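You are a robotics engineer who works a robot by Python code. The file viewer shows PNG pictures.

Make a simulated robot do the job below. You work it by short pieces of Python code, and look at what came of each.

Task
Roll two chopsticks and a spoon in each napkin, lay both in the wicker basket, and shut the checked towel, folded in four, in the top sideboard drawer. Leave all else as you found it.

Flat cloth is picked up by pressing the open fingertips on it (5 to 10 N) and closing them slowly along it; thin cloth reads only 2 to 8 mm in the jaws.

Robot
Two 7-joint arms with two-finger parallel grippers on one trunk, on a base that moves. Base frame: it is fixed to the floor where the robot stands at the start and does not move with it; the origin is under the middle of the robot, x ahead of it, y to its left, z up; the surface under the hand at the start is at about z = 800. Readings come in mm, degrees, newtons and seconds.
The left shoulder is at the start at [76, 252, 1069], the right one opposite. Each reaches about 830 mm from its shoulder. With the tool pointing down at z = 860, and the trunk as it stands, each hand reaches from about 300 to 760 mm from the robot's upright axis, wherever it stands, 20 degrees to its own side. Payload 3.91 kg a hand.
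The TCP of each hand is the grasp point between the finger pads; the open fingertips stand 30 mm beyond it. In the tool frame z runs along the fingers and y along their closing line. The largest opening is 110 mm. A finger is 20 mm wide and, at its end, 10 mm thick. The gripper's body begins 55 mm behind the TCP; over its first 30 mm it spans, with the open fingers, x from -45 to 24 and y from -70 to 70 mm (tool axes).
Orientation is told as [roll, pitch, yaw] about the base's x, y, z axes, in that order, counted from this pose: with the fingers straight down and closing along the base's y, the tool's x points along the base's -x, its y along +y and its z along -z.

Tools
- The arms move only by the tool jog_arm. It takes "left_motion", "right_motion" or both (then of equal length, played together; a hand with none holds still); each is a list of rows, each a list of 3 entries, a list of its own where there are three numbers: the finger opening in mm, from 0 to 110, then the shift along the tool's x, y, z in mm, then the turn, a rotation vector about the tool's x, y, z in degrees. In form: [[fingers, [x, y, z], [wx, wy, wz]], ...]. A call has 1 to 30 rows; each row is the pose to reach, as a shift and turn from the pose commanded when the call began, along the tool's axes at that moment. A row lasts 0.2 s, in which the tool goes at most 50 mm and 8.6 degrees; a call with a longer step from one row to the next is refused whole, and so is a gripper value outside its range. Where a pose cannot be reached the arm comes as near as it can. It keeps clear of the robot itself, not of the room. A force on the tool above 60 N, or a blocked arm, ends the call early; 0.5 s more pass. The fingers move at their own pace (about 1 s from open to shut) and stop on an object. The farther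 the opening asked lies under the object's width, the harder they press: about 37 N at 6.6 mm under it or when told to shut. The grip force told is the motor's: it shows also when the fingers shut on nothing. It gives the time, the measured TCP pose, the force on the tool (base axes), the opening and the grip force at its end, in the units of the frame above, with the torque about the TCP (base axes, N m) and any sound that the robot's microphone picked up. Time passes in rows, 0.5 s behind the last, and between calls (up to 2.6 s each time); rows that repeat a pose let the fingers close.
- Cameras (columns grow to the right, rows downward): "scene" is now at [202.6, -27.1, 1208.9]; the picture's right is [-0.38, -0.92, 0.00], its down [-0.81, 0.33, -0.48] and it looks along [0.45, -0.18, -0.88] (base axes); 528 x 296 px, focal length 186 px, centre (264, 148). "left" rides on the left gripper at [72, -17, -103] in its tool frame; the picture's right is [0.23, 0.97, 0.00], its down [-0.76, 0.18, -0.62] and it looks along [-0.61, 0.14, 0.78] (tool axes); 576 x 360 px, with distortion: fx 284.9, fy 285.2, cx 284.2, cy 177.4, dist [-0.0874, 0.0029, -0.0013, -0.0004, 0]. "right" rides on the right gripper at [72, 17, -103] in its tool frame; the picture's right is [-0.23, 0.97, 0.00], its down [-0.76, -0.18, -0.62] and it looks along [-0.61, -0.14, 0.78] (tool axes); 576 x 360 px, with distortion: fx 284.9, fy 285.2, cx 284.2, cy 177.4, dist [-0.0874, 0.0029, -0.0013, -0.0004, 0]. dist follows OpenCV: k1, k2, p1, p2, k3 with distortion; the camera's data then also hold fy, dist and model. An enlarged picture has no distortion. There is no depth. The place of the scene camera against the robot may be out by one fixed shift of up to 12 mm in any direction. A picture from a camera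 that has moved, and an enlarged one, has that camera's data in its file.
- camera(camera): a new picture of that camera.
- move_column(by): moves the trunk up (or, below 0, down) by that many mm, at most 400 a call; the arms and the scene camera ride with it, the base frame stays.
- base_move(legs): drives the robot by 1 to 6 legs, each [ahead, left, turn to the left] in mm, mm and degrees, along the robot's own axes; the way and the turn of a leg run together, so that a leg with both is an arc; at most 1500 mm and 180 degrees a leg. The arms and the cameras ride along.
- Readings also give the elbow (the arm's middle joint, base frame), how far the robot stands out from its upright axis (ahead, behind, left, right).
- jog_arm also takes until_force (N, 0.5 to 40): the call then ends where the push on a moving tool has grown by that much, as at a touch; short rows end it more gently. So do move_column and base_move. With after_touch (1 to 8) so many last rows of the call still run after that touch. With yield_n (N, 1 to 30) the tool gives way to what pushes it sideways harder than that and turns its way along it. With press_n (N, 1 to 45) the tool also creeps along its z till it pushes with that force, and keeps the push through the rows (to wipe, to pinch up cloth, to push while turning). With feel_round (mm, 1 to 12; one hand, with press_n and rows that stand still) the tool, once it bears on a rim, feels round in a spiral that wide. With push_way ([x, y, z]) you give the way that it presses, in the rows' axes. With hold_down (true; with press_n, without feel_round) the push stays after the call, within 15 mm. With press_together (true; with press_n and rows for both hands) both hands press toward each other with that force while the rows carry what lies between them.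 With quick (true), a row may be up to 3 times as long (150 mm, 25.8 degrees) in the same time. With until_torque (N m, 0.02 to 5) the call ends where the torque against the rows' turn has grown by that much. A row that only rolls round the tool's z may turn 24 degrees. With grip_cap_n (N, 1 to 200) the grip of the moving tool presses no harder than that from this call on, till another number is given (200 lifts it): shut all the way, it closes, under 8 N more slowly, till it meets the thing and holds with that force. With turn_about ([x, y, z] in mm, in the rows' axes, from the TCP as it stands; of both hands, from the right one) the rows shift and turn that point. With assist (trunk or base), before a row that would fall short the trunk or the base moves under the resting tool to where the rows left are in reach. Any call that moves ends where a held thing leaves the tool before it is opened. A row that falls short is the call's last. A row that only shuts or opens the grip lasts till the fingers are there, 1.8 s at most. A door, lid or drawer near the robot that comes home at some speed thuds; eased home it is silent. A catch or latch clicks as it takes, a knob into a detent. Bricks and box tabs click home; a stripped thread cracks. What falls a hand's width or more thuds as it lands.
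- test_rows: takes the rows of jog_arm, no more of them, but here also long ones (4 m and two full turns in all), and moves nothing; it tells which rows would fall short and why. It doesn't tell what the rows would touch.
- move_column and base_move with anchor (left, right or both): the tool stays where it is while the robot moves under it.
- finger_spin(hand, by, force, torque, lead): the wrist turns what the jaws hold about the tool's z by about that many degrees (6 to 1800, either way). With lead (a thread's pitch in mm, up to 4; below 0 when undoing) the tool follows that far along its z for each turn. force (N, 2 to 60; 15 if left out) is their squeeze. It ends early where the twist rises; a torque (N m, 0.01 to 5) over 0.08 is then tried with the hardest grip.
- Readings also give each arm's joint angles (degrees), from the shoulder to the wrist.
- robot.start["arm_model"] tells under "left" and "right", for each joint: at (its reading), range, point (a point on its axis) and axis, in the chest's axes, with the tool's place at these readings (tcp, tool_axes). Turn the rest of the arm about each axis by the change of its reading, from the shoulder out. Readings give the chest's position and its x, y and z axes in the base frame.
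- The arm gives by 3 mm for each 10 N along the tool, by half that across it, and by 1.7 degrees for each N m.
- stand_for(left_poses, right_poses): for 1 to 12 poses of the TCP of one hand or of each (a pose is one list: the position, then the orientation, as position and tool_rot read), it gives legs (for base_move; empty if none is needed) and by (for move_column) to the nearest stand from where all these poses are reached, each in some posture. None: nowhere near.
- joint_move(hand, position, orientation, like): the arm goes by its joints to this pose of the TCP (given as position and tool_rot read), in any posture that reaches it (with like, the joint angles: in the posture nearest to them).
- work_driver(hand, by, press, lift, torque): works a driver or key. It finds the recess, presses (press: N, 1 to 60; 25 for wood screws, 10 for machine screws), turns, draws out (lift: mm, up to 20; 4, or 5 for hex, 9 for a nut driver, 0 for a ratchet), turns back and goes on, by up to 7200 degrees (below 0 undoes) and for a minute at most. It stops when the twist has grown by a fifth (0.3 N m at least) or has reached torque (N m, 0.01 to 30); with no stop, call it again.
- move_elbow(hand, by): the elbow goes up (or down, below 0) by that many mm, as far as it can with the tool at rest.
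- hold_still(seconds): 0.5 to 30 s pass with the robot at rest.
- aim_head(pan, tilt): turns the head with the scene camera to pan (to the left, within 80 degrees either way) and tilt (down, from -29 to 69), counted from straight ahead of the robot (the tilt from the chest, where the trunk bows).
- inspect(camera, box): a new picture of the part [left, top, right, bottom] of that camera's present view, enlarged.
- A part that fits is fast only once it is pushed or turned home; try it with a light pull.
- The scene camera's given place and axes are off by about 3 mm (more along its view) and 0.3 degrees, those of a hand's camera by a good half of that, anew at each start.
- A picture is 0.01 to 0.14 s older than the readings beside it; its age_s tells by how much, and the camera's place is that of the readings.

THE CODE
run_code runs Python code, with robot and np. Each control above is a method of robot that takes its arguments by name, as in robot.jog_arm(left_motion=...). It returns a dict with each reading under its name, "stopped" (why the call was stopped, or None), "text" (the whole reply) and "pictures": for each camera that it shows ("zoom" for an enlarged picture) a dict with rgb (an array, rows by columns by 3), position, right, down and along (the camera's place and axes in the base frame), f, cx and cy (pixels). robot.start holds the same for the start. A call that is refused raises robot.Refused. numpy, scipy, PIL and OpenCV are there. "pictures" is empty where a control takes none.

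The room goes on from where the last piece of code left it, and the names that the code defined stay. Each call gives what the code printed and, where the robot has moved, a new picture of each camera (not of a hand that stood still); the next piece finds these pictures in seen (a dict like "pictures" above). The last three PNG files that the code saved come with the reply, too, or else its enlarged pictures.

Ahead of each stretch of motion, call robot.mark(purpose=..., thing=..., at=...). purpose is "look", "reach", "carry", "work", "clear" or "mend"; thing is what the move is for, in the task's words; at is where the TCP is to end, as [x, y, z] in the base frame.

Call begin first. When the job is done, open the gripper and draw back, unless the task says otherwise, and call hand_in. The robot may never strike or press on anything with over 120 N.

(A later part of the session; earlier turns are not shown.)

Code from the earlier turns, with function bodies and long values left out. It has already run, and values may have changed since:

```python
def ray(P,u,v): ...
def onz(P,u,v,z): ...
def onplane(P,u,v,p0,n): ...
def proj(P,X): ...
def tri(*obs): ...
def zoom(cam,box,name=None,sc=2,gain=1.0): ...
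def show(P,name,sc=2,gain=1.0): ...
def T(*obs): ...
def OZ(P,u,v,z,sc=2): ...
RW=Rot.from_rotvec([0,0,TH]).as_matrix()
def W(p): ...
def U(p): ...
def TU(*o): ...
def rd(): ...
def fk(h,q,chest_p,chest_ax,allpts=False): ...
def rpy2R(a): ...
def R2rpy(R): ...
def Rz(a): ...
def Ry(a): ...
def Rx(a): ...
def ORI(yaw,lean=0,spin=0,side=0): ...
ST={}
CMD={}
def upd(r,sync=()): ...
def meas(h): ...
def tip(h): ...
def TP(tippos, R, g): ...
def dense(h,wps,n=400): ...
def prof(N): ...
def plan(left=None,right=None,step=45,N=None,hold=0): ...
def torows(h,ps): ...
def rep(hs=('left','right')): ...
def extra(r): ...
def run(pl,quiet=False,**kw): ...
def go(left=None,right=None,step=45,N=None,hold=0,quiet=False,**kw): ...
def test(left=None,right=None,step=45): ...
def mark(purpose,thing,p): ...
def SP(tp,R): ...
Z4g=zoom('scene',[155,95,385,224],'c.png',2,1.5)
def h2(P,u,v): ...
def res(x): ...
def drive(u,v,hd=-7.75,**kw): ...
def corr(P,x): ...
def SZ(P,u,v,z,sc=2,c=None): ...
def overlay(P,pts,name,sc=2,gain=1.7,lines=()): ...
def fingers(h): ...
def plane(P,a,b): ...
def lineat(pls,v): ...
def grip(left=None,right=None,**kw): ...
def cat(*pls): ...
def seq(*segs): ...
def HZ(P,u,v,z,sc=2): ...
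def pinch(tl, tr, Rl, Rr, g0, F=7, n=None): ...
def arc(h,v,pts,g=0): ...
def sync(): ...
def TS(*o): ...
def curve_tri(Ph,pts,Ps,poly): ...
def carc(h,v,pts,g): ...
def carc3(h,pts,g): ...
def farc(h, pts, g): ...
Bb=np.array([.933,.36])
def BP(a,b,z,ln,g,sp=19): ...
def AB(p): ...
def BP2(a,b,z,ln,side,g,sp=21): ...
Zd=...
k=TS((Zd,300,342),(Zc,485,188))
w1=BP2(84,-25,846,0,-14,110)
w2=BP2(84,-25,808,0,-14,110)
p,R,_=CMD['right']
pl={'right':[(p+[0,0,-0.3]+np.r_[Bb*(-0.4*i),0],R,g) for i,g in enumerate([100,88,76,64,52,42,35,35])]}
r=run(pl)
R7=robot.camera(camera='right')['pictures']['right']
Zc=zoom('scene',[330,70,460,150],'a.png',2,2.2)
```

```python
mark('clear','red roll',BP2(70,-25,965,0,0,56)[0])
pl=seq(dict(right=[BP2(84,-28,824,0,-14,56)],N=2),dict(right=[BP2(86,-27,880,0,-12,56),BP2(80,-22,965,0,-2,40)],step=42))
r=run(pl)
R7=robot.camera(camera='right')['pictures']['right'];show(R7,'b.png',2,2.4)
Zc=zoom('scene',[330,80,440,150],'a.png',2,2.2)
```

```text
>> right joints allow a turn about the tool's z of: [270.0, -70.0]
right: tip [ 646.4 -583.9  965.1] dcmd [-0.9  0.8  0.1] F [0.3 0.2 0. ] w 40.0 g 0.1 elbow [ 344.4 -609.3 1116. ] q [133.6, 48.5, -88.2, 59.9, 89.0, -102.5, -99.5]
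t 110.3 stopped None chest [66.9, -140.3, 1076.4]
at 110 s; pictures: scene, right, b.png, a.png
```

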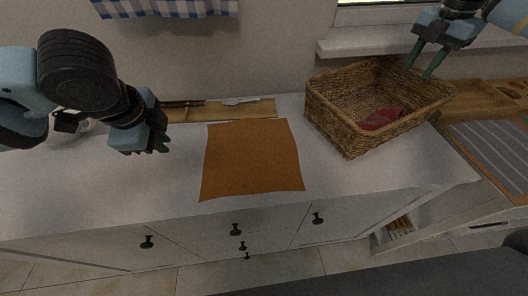

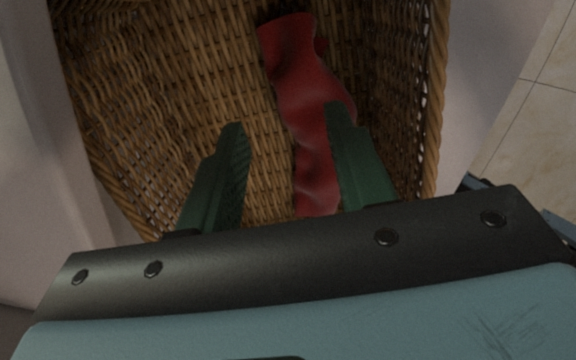

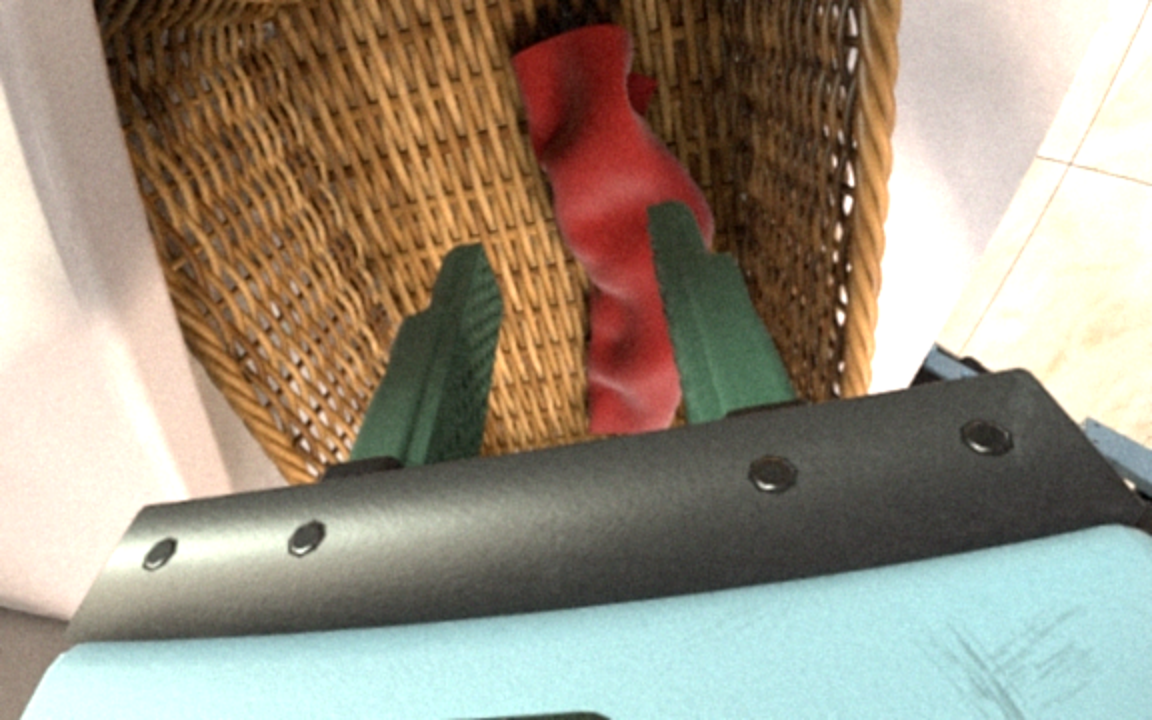

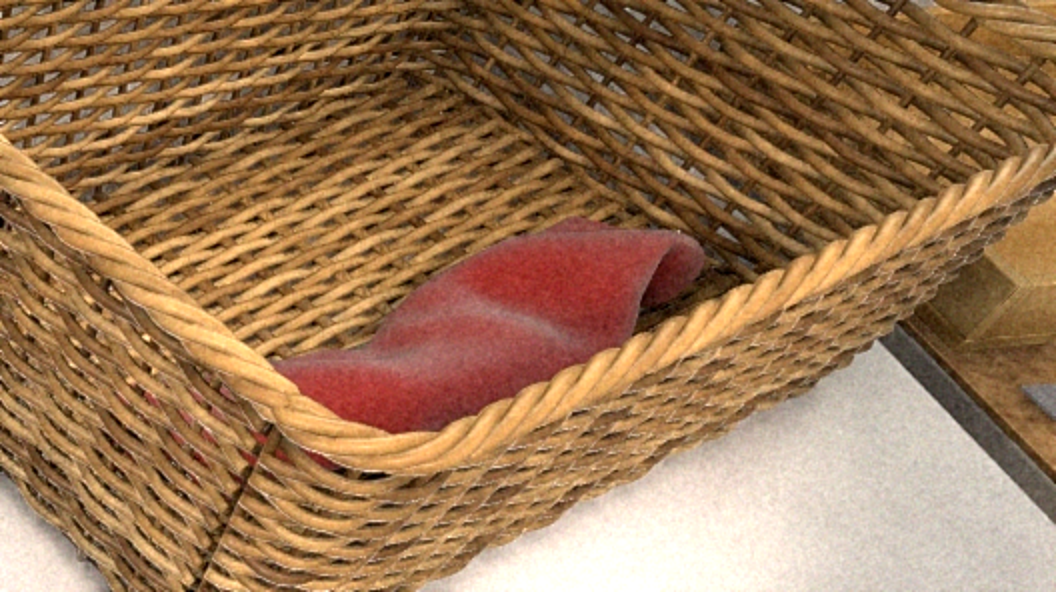

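```python
p,R=meas('right')
for uv in[(68,637),(1150,505),(1025,370),(145,505)]:
    X=onplane(R7,(uv[0]-.5)/2,(uv[1]-.5)/2,W(p+24*R[:,0]),W(R[:,0]));print(R.T@(RW.T@X-p))
OC3=ORI(-90,28,-2.2);c3=np.array([770.6,130,813.8])
wl=[TP([640,105,880],ORI(-90,22,-2),16),TP(c3-26*OC3[:,2],OC3,16)]
wr=[TP([620,-470,985],ORI(90,5,12),30),TP([600,-330,965],ORI(90,12,2),25)]
r=test(wl,wr)
if 'short' not in r['text']:
    mark('reach','third chopstick',TP(c3,OC3,16)[0]);r=go(wl,wr)
    ZL4=zoom('left',[160,0,440,240]);overlay(ZL4,fingers('left')+[c3],'a.png',gain=2.2,lines=[([766.7,80,818.5],[772.3,180,821])])
```

```text
[ 24.    -56.67  -76.371]
[ 24.     58.325 -76.664]
[ 24.     57.501 -57.587]
[ 24.    -57.358 -56.314]
8 rows: every row is in reach
  >> left joints allow a turn about the tool's z of: [120.0, -230.0] | right joints allow a turn about the tool's z of: [200.0, -130.0]
left: tip [758.5 131.  836.7] dcmd [ 0.   0.6 -0. ] F [ 0.7 -0.1  2. ] w 14.8 g 0.0 elbow [ 388.4  290.  1050. ] q [118.5, 34.7, -90.8, 70.9, 71.4, -63.5, -52.1]
right: tip [ 599.3 -329.7  963.9] dcmd [-0.8  0.4 -1.1] F [0. 0. 0.] w 25.2 g 0.0 elbow [ 373.  -573.9 1116.8] q [131.8, 40.8, -84.6, 98.2, 88.9, -94.0, -34.4]
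t 112.4 stopped None chest [67.0, -140.0, 1078.8]
at 112 s; pictures: scene, right, left, a.png
```

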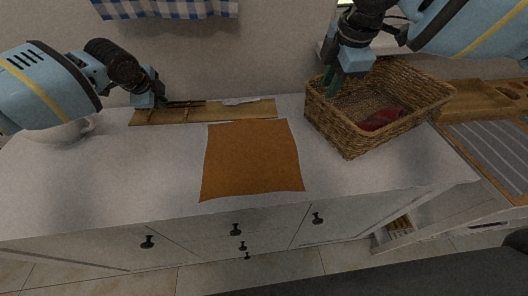

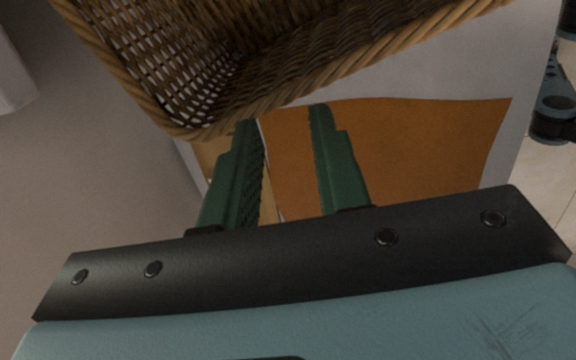

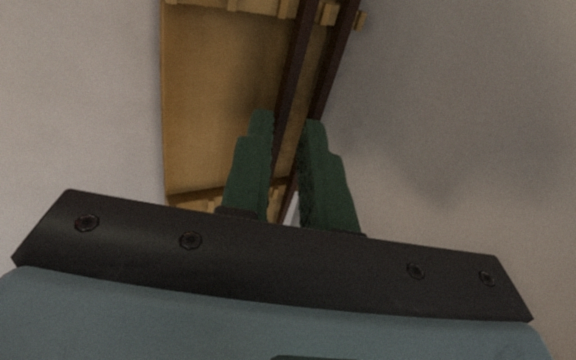

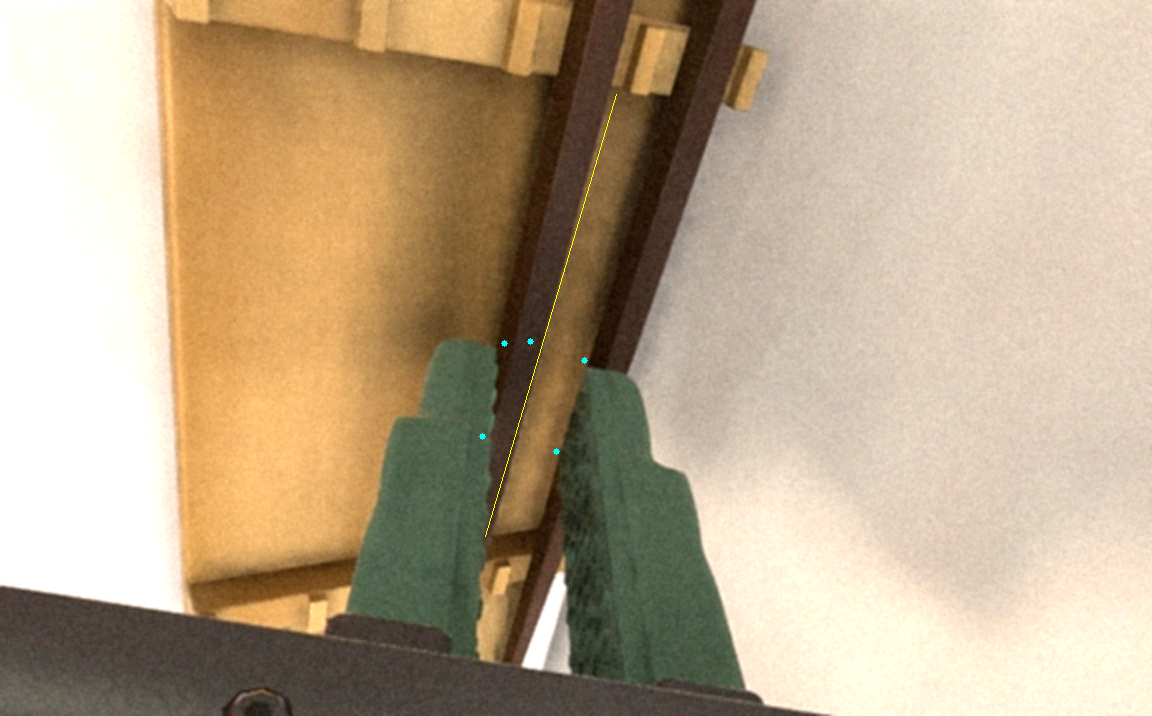

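```python
print(HZ(ZL4,597,100,820.8),HZ(ZL4,527,350,819.5),'chop4',HZ(ZL4,707,100,820.8),HZ(ZL4,628,350,819.5))
c3=np.array([767.3,130,813.3])
r=run(seq(dict(left=[TP(c3-12*OC3[:,2],OC3,16),TP(c3,OC3,16)],N=3),('g',{'left':16}),('g',{'left':2})))
if 4<ST['left_gripper_width']<9:
    OV=ORI(-90,0,-0.8)
    mark('carry','third chopstick',TP([568,-123,803],OV,2)[0])
    r=go([TP([760,128,838],OC3,2),TP([660,10,858],ORI(-90,12,-1.5),2),TP([576,-113,832],OV,2),TP([568,-123,806],OV,2)],step=44,quiet=True)
    r=go([TP([568,-123,796],OV,2)],N=4,until_force=2.5)
    Za=zoom('scene',[185,105,325,215],'a.png',2,1.6)
```

```text
[768.9 178.7 820.8] [766.6 131.4 819.5] chop4 [792.3 180.6 820.8] [792.8 129.7 819.5]
  >> left joints allow a turn about the tool's z of: [120.0, -230.0]
left: tip [767.4 129.8 814.8] dcmd [-0.  -0.1  1.4] F [0.9 0.6 5.1] w 5.9 g 36.8 elbow [ 393.6  280.8 1042.1] q [117.6, 32.9, -92.7, 67.2, 72.0, -60.2, -52.9]
t 113.9 stopped None chest [66.7, -140.3, 1076.6]
  >> left joints allow a turn about the tool's z of: [150.0, -190.0]
  >> left joints allow a turn about the tool's z of: [150.0, -190.0] | stopped in row 4 (left hand): the force on the tool changed by as much as was asked; the commanded pose now lies on the row's line, as far along as the tool got
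left: tip [ 567.7 -122.9  801. ] dcmd [0. 0. 0.] F [ 0.2 -0.3  0.4] w 5.9 g 37.5 elbow [ 431.1  153.5 1042.9] q [118.0, 10.0, -92.5, 79.7, 86.7, -86.1, -21.3]
t 117.6 stopped stopped in row 4 (left hand): the force on the tool changed by as much as was asked; the commanded pose now lies on the row's line, as far along as the tool got chest [66.6, -140.1, 1078.0]
at 118 s; pictures: scene, left, a.png
```

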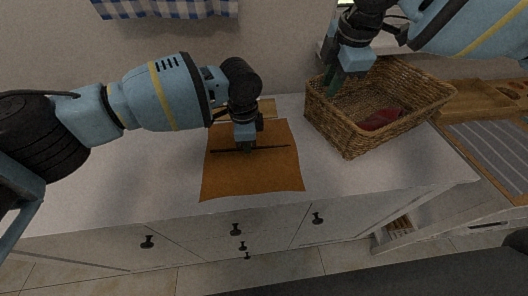

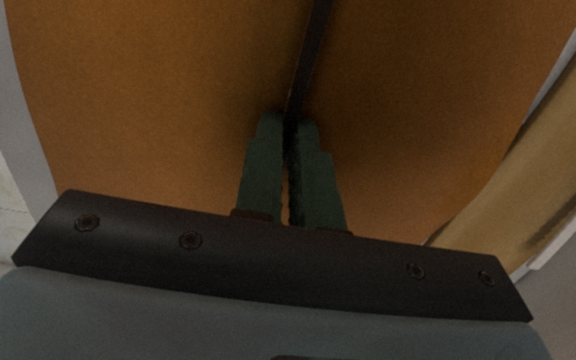

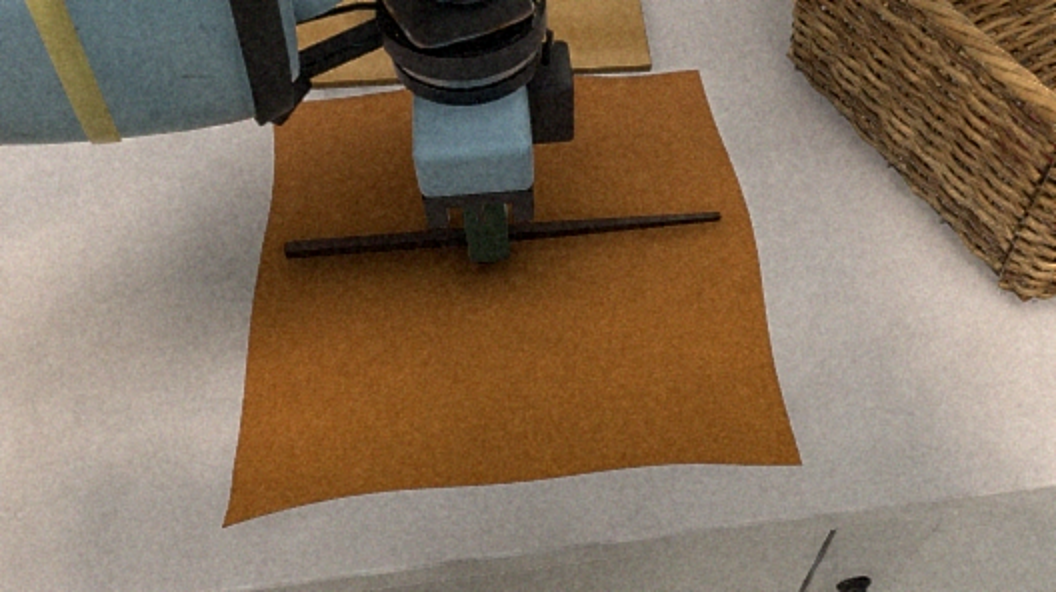

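```python
p=tip('left')
OC4=ORI(-90,29,-2.2);c4=np.array([793.0,130,815.3])
mark('reach','fourth chopstick',TP(c4,OC4,15)[0])
pl=seq(dict(left=[TP(p+[0,0,1],OV,2)],N=1),('g',{'left':15}),dict(left=[TP(p+[3,3,28],OV,15),TP([680,40,858],ORI(-90,16,-1.5),15),TP(c4-24*OC4[:,2],OC4,15)],step=44))
r=run(pl)
ZL4=zoom('left',[160,0,440,240]);overlay(ZL4,fingers('left')+[c4],'a.png',gain=2.2,lines=[([790.8,80,818.5],[794.3,180,821])])
```

```text
>> left joints allow a turn about the tool's z of: [110.0, -280.0]
left: tip [782.4 130.3 836.1] dcmd [ 1.1 -0.  -0.1] F [0.7 0.2 2.2] w 14.8 g 0.1 elbow [ 399.1  269.3 1045.8] q [118.0, 30.8, -89.4, 62.7, 72.3, -62.3, -56.7]
t 120.7 stopped None chest [67.0, -140.1, 1077.3]
at 121 s; pictures: scene, left, a.png
```

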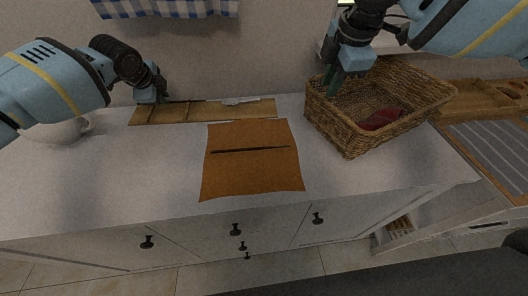

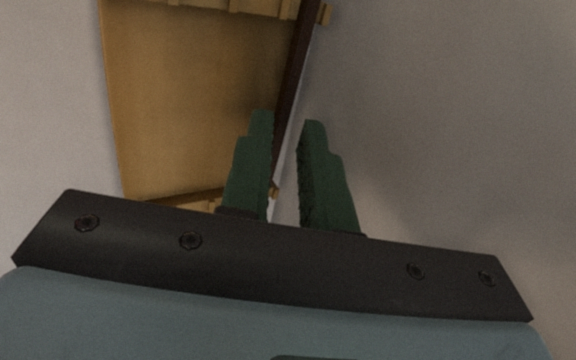

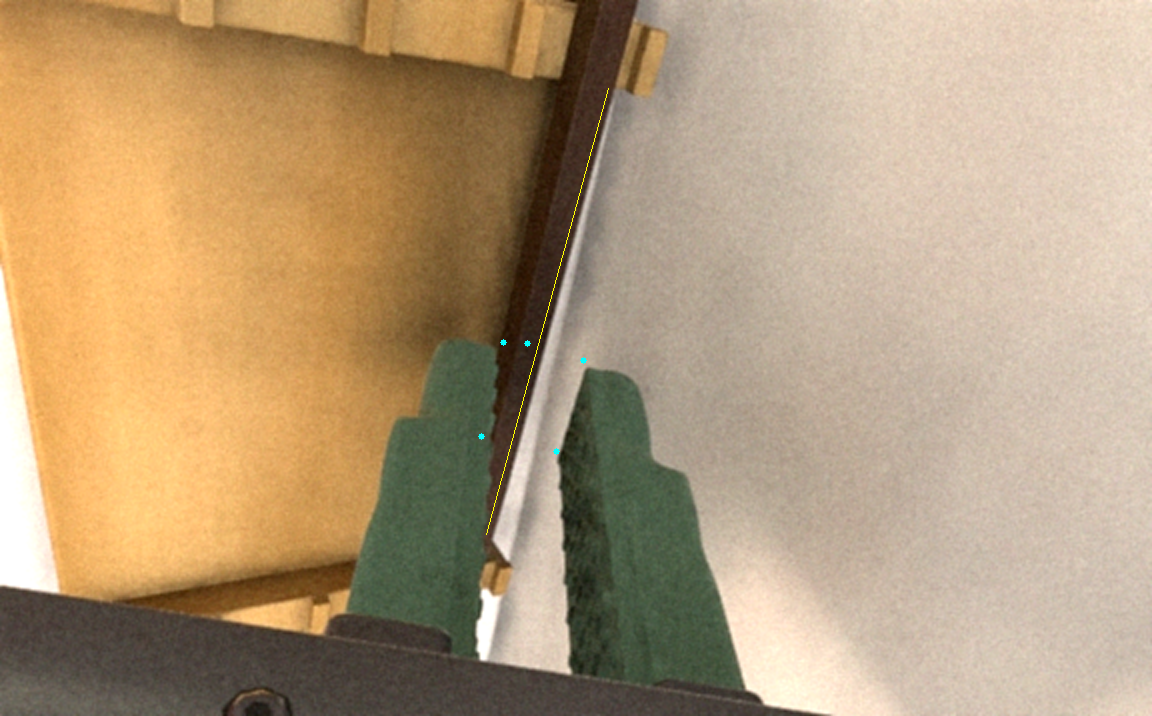

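```python
print('wall',HZ(ZL4,575,280,801),HZ(ZL4,597,100,820.8),HZ(ZL4,528,350,819.5))
c4=np.array([790.8,130,815.0])
r=run(seq(dict(left=[TP(c4-12*OC4[:,2],OC4,15),TP(c4,OC4,15)],N=3),('g',{'left':15}),('g',{'left':2})))
if 4<ST['left_gripper_width']<9:
    mark('carry','fourth chopstick',TP([532,-123,803],OV,2)[0])
    r=go([TP([782,128,839],OC4,2),TP([660,10,860],ORI(-90,12,-1.5),2),TP([542,-113,834],OV,2),TP([532.5,-123,802.5],OV,2)],step=44,hold=1)
    Za=zoom('scene',[185,105,325,215],'a.png',2,1.6)
```

```text
wall [811.8 136.8 801. ] [792.7 178.  820.8] [790.8 130.8 819.5]
  >> left joints allow a turn about the tool's z of: [110.0, -240.0]
left: tip [791.  130.  814.8] dcmd [ 0.3  0.1 -0.1] F [0.7 0.5 2.1] w 5.6 g 37.1 elbow [ 404.1  257.8 1038. ] q [116.6, 28.5, -91.0, 58.1, 73.3, -59.3, -58.3]
t 122.0 stopped None chest [66.9, -140.2, 1077.7]
  >> left joints allow a turn about the tool's z of: [150.0, -190.0]
left: tip [ 532.8 -123.1  801.8] dcmd [ 0.4 -0.1 -0.7] F [ 0.3 -0.2  0. ] w 5.9 g 36.5 elbow [ 430.4  167.5 1041.9] q [117.7, 12.3, -92.3, 88.6, 86.1, -86.7, -14.8]
t 124.6 stopped None chest [66.9, -140.2, 1077.9]
at 125 s; pictures: scene, left, a.png
```

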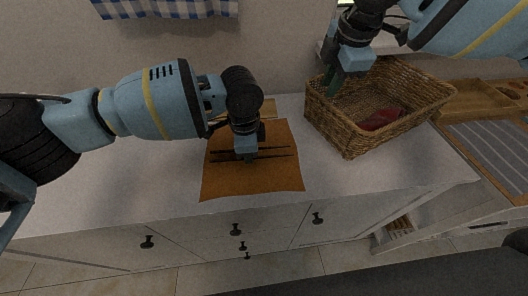

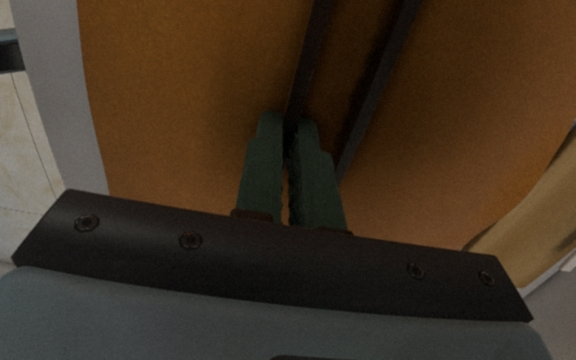

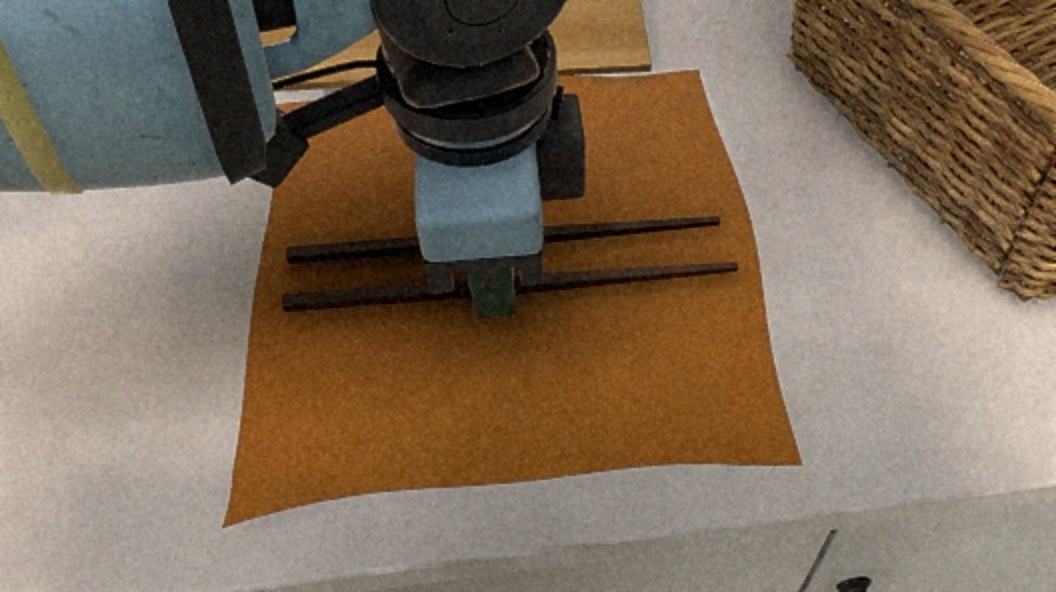

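```python
p=CMD['left'][0]+30*CMD['left'][1][:,2]
OS=ORI(90,16,-2.5);s2=np.array([768.5,-129,817])
r=run(seq(('g',{'left':15})),quiet=True)
wl=[TP(p+[0,2,28],OV,15),TP([490,-60,848],OV,25),TP([470,-10,850],OV,35)]
wr=[TP([630,-220,950],ORI(90,14,0),25),TP([725,-140,895],OS,25),TP(s2-28*OS[:,2],OS,25)]
mark('reach','second spoon',TP(s2,OS,24)[0])
r=go(wl,wr,step=42)
ZR4=zoom('right',[140,0,440,240]);overlay(ZR4,fingers('right')+[s2],'a.png',lines=[([768,-111,823],[765.2,-184,829])])
```

```text
>> left joints allow a turn about the tool's z of: [150.0, -190.0]
  >> right hand out of reach, approached as far as the arm can: row 9 (row 9: the arm would meet the robot's body; short by 10.0 mm and 0.0 degrees) | left joints allow a turn about the tool's z of: [160.0, -180.0] | right joints allow a turn about the tool's z of: [0.0, -120.0]
left: tip [470.7 -10.  849.9] dcmd [ 0.7 -0.  -0.1] F [0.3 0.  0.4] w 33.3 g 0.0 elbow [ 389.7  288.4 1066. ] q [121.2, 34.3, -89.0, 115.3, 89.7, -90.9, -10.4]
right: tip [ 753.9 -129.   851.1] dcmd [-7.  -0.4  7.1] F [ 0.4 -0.2  0.2] w 25.2 g 0.1 elbow [ 419.3 -270.  1064. ] q [120.9, -13.9, -87.8, 18.7, 77.9, -76.7, -53.4]
t 127.5 stopped None chest [66.7, -140.5, 1078.9]
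at 128 s; pictures: scene, right, left, a.png
```

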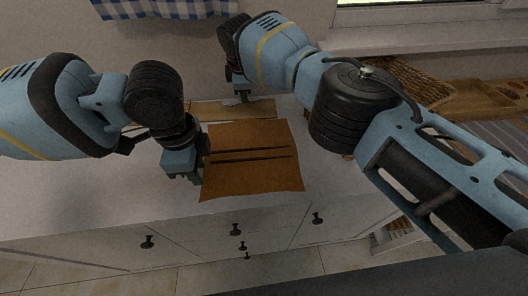

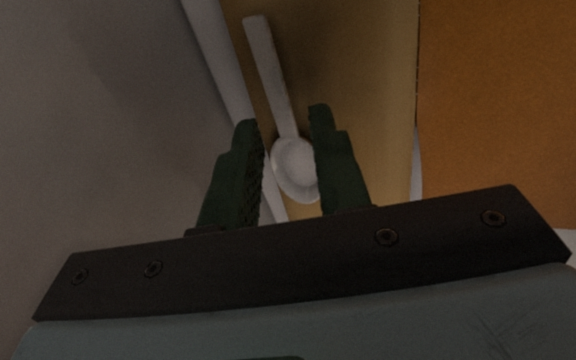

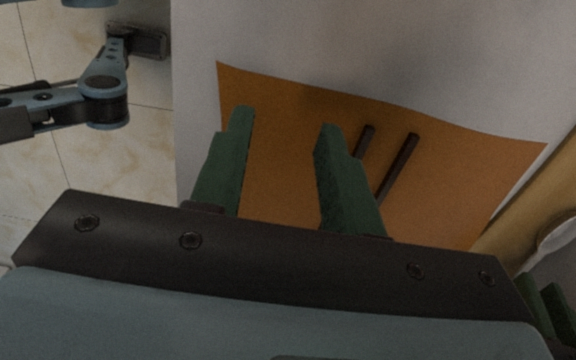

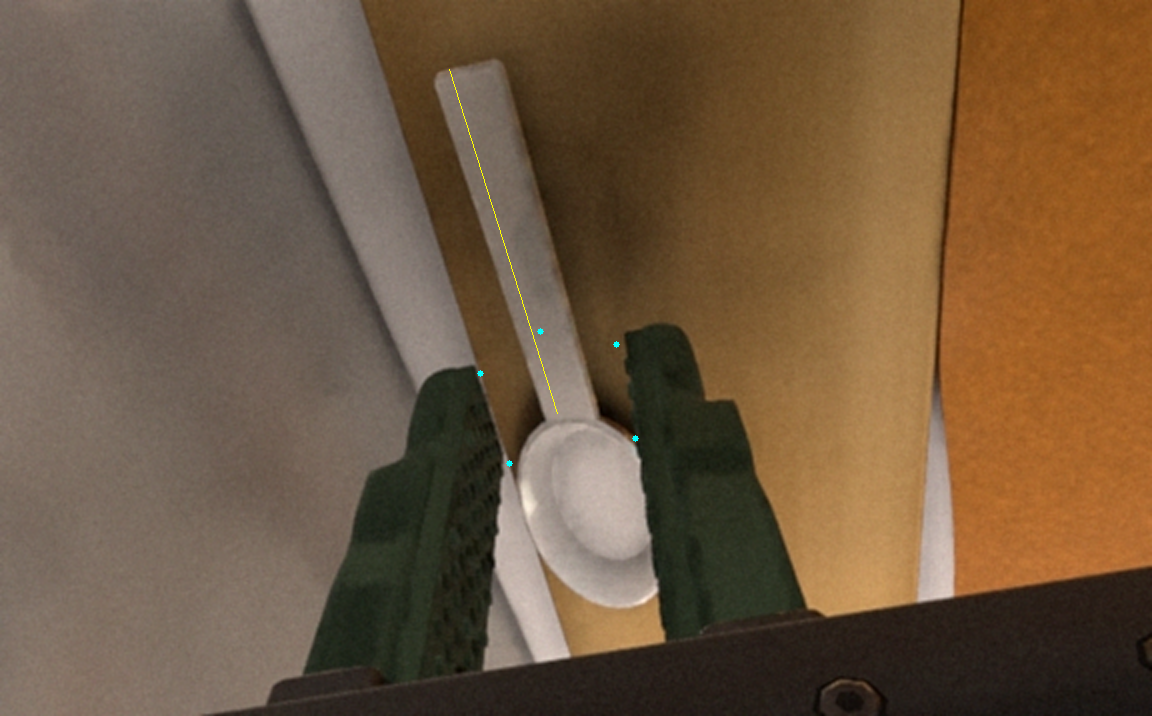

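```python
a=HZ(ZR4,468,68,829.3);b=HZ(ZR4,571,420,823.5);print(a,b,'wall',HZ(ZR4,420,400,805))
upd(ST,('right',))
uh=np.interp(-134,[a[1],b[1]],[a[0],b[0]]);print(uh)
for sd in(14,18,22):
    OS=ORI(90,16,-2.3,sd);s2=np.array([uh+1.4,-133,818.5]);print(OS[:,2])
    r=test(right=[TP(s2-20*OS[:,2],OS,21),TP(s2,OS,21)],step=20)
```

```text
[ 761.6 -183.5  829.3] [ 764.7 -109.2  823.5] wall [ 814.1 -108.4  805. ]
763.6652759084792
[ 0.277  0.231 -0.933]
6 rows: every row is in reach
[ 0.274  0.298 -0.914]
8 rows: every row is in reach
[ 0.27   0.364 -0.891]
9 rows: every row is in reach
at 128 s; pictures: scene
```

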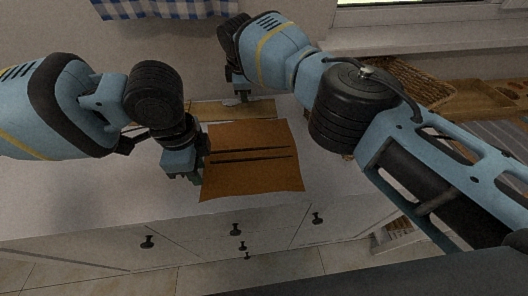

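```python
OS=ORI(90,16,-2.3,14);s2=np.array([uh+1.4,-133,818.5])
r=go(right=[TP(s2-16*OS[:,2],OS,21)],step=36)
sync()
if np.linalg.norm(tip('right')-(s2-16*OS[:,2]))<14:
    r=go(right=[TP(s2,OS,21)],N=2,hold=1)
ZR4=zoom('right',[140,0,440,240]);overlay(ZR4,fingers('right')+[s2],'a.png',lines=[(a,b)])
```

```text
>> right joints allow a turn about the tool's z of: [220.0, -110.0]
right: tip [ 761.5 -136.4  834.4] dcmd [0.8 0.5 1. ] F [ 0.  -0.3  0. ] w 22.1 g 0.1 elbow [ 435.5 -344.5 1042. ] q [116.6, -0.7, -81.8, 35.6, 81.3, -69.4, -53.4]
t 128.6 stopped None chest [66.8, -140.1, 1078.9]
  >> right joints allow a turn about the tool's z of: [230.0, -110.0]
right: tip [ 763.8 -134.2  822.3] dcmd [-1.3 -1.1  3.8] F [-2.8 -2.3  9.3] w 22.1 g 0.1 elbow [ 432.9 -332.7 1036.9] q [115.6, -2.9, -81.4, 31.1, 81.1, -68.3, -55.8]
t 129.3 stopped None chest [65.4, -140.2, 1079.2]
at 129 s; pictures: scene, right, a.png
```

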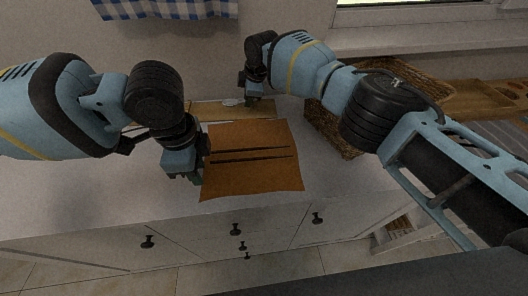

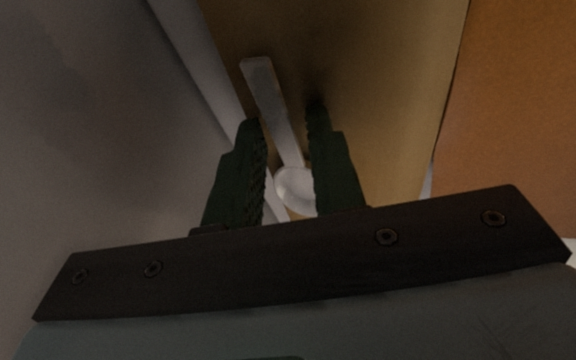

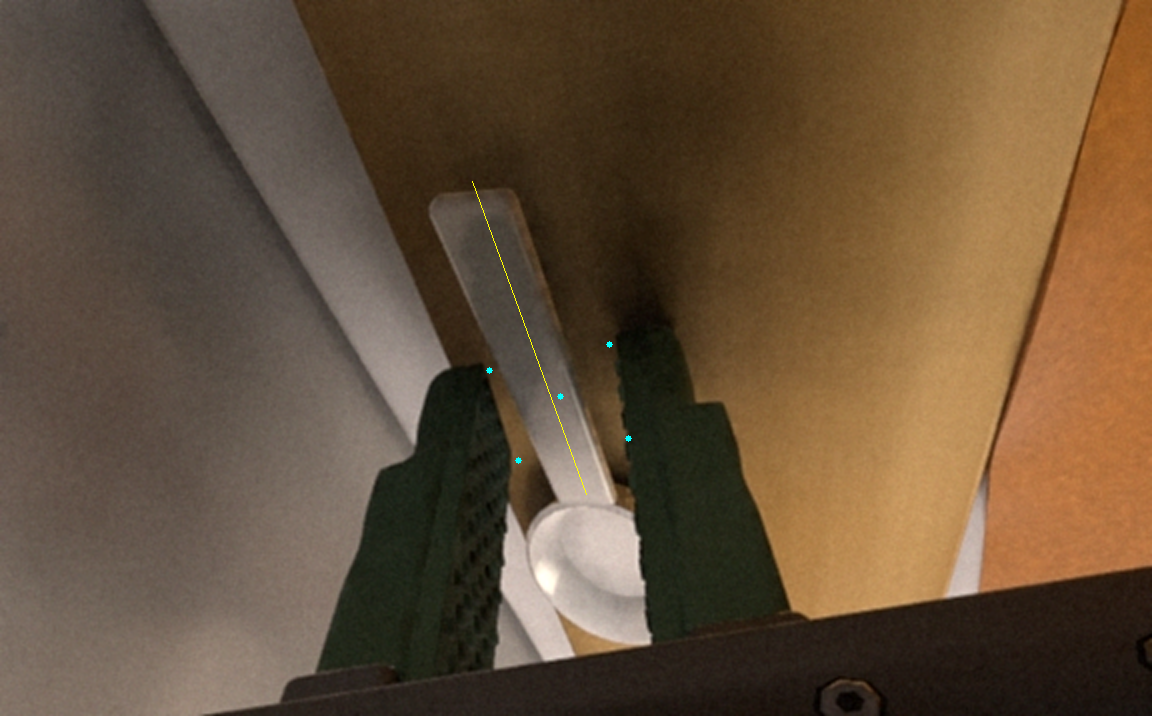

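```python
s2=s2+[-0.8,-0.5,2.6]
r=run({'right':[TP(s2,OS,18),TP(s2,OS,5)]})
if 8<ST['right_gripper_width']<16:
    mark('carry','second spoon',TP([550,-160,815],OS,5)[0])
    OS2=ORI(90,10,-0.8,14)
    r=go(right=[TP(s2+[-8,-2,26],OS,5),TP([650,-155,862],OS2,5),TP([560,-165,845],OS2,5),TP([551,-166,832],OS2,5)],step=42)
    ZR4=zoom('right',[140,0,440,240]);overlay(ZR4,fingers('right'),'a.png',gain=2)
    Za=zoom('scene',[195,120,315,190],'b.png',2,1.8);ZL4=zoom('left',[280,90,480,230],'c.png',2,2)
```

```text
>> right joints allow a turn about the tool's z of: [230.0, -110.0]
right: tip [ 763.2 -133.9  821.1] dcmd [-1.  -0.2  0. ] F [-1.  -0.6  1.7] w 11.2 g 26.3 elbow [ 433.1 -333.5 1036. ] q [115.5, -2.6, -81.5, 31.8, 81.0, -68.5, -55.4]
t 130.0 stopped None chest [66.5, -139.9, 1078.9]
  >> right joints allow a turn about the tool's z of: [190.0, -160.0]
right: tip [ 550.9 -167.1  831.7] dcmd [-0.1 -0.9 -0.3] F [ 0.1 -0.2  0. ] w 11.2 g 26.1 elbow [ 411.4 -509.1 1040. ] q [116.4, 28.2, -87.6, 104.1, 78.7, -75.5, -13.5]
t 131.9 stopped None chest [66.9, -140.0, 1078.6]
at 132 s; pictures: scene, right, a.png, b.png, c.png
```

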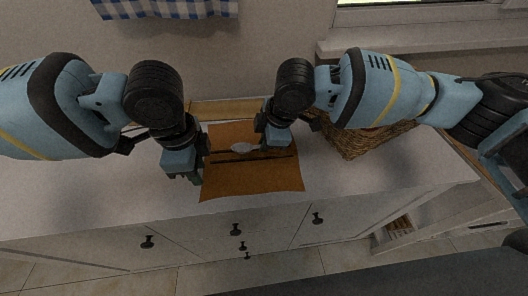

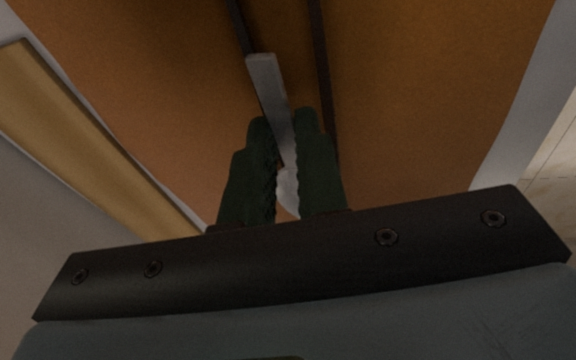

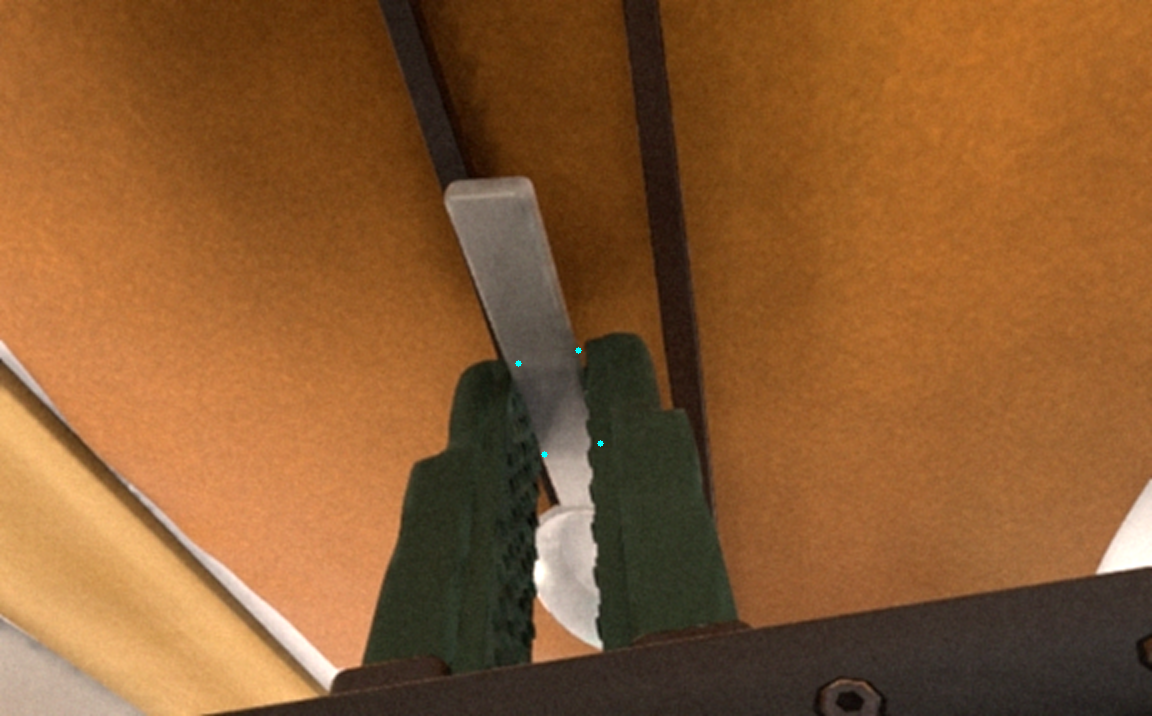

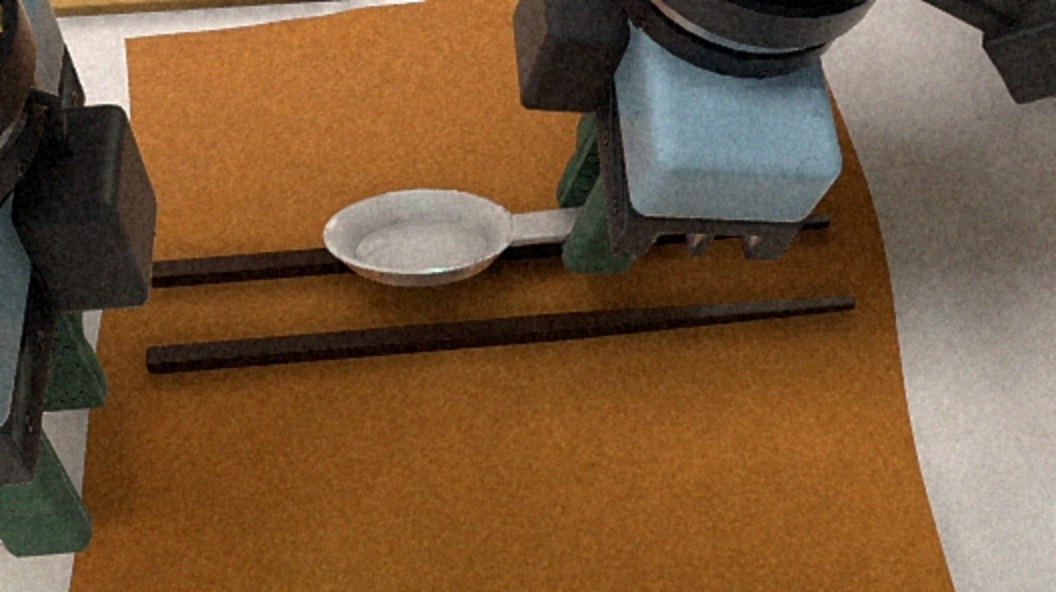

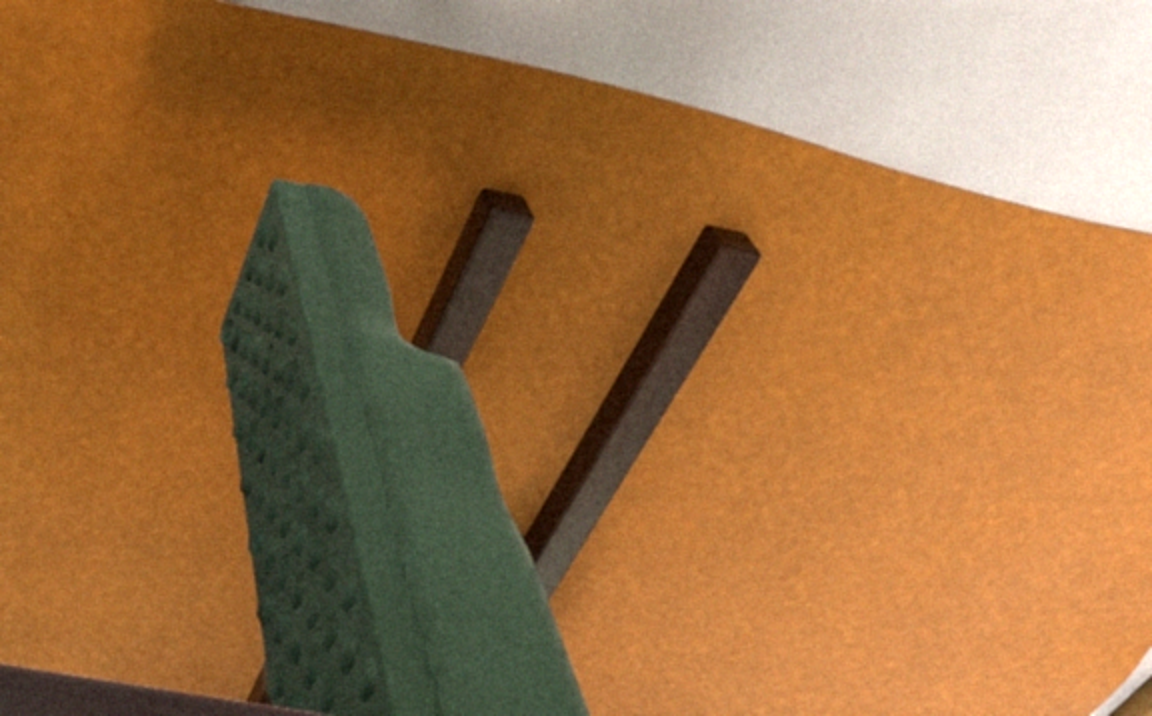

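```python
a=[HZ(ZR4,395,0,811),HZ(ZR4,447,160,811),HZ(ZR4,642,0,811),HZ(ZR4,680,340,811)];print(a)
um=(a[1][0]+a[3][0])/2+0.3;print(um)
OS3=ORI(90,11,-0.8,14)
r=go(right=[TP([um+0.8,-166,822],OS3,5),TP([um+0.8,-166,806],OS3,5)],N=8,until_force=2.0)
Za=zoom('scene',[195,120,315,190],'b.png',2,1.8)
```

```text
[array([ 563.3, -230.3,  811. ]), array([ 563.9, -205.9,  811. ]), array([ 528. , -223.4,  811. ]), array([ 529.6, -162.1,  811. ])]
547.05
  >> right joints allow a turn about the tool's z of: [190.0, -160.0] | stopped in row 6 (right hand): the force on the tool changed by as much as was asked; the commanded pose now lies on the row's line, as far along as the tool got
right: tip [ 548.  -166.5  816.4] dcmd [0. 0. 0.] F [ 0.2 -0.2  0.7] w 11.2 g 26.1 elbow [ 409.7 -511.3 1030.9] q [114.7, 28.4, -88.5, 105.1, 75.8, -74.1, -12.5]
t 133.7 stopped stopped in row 6 (right hand): the force on the tool changed by as much as was asked; the commanded pose now lies on the row's line, as far along as the tool got chest [66.7, -140.0, 1078.6]
at 134 s; pictures: scene, right, b.png
```

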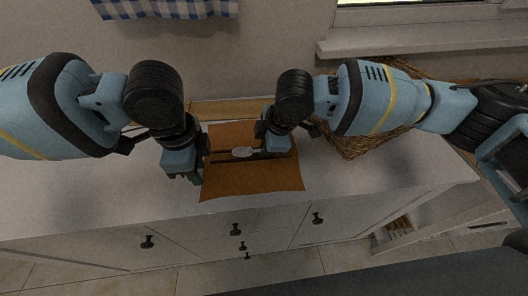

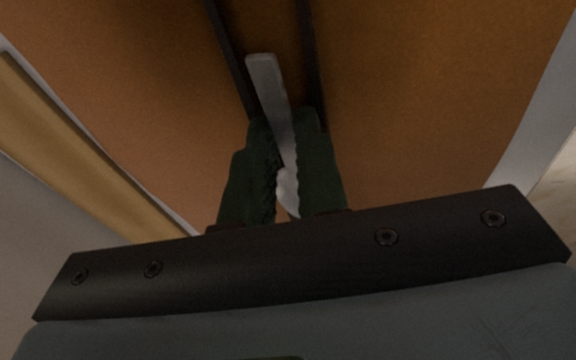

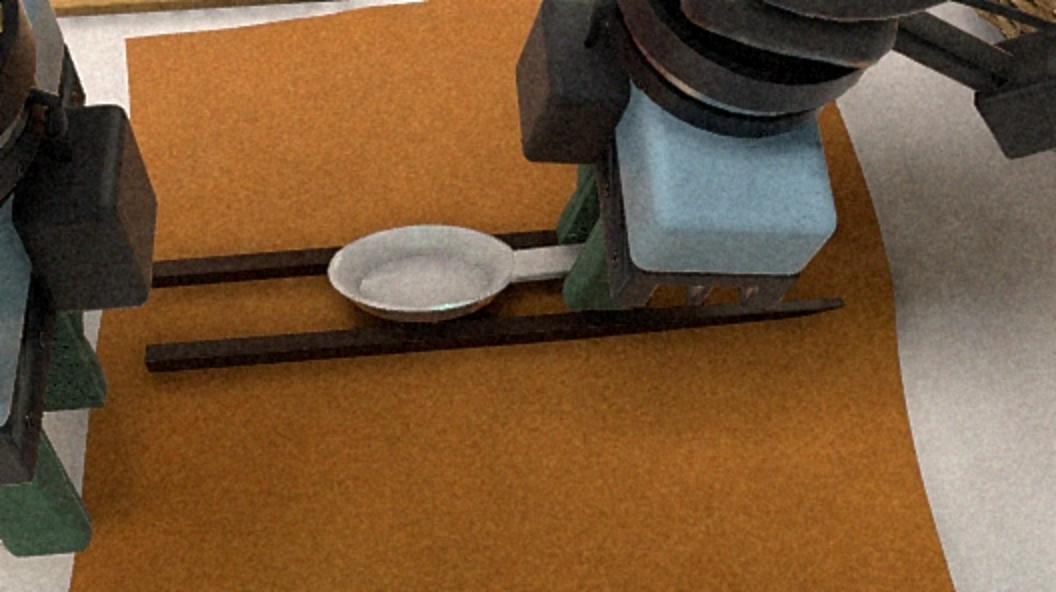

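```python
print([SZ(Z4g,u,v,801) for u,v in[(600,407),(650,403),(720,405),(870,406),(920,409),(970,414)]])
OL0=ORI(-90,0,-0.8);OR0=ORI(90,0,-0.8)
p=tip('right')
mark('clear','second spoon',TP(p+[0,0,30],OS3,20)[0])
r=run({'right':[TP(p+[0,0,0.8],OS3,14),TP(p+[0,0,0.8],OS3,19)]},quiet=True)
mark('reach','orange napkin',TP([453,-207,810],OR0,35)[0])
r=go([TP([462,-40,835],OL0,35),TP([456,-57,806],OL0,35)],[TP(p+[-4,-6,28],OS3,19),TP([478,-200,845],OR0,35),TP([452,-207,812],OR0,35)],step=36)
ZL4=zoom('left',[60,0,500,260]);ZR4=zoom('right',[80,0,520,260])
overlay(ZL4,fingers('left'),'a.png');overlay(ZR4,fingers('right'),'b.png')
Za=zoom('scene',[180,110,330,220],'c.png',2,1.6)
```

```text
[array([427.4, -27.6, 801. ]), array([430. , -55.8, 801. ]), array([428.7, -95.1, 801. ]), array([ 428.1, -179.2,  801. ]), array([ 426.3, -206.8,  801. ]), array([ 423.2, -233.8,  801. ])]
  >> right joints allow a turn about the tool's z of: [190.0, -160.0]
  >> left joints allow a turn about the tool's z of: [160.0, -180.0] | right joints allow a turn about the tool's z of: [170.0, -170.0]
left: tip [455.3 -56.6 806.3] dcmd [-0.7  0.3  0.3] F [ 0.5 -0.   0.2] w 33.3 g 0.0 elbow [ 408.5  247.2 1038.9] q [117.0, 26.6, -91.7, 113.8, 84.3, -88.4, -3.9]
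right: tip [ 451.3 -207.1  811. ] dcmd [-0.8 -0.2 -1. ] F [ 0.5 -0.1  0.3] w 33.9 g 0.1 elbow [ 410.9 -513.3 1042.9] q [117.8, 28.9, -91.8, 116.5, 84.7, -88.1, -0.9]
t 136.1 stopped None chest [67.0, -140.1, 1077.4]
at 136 s; pictures: scene, right, left, a.png, b.png, c.png
```

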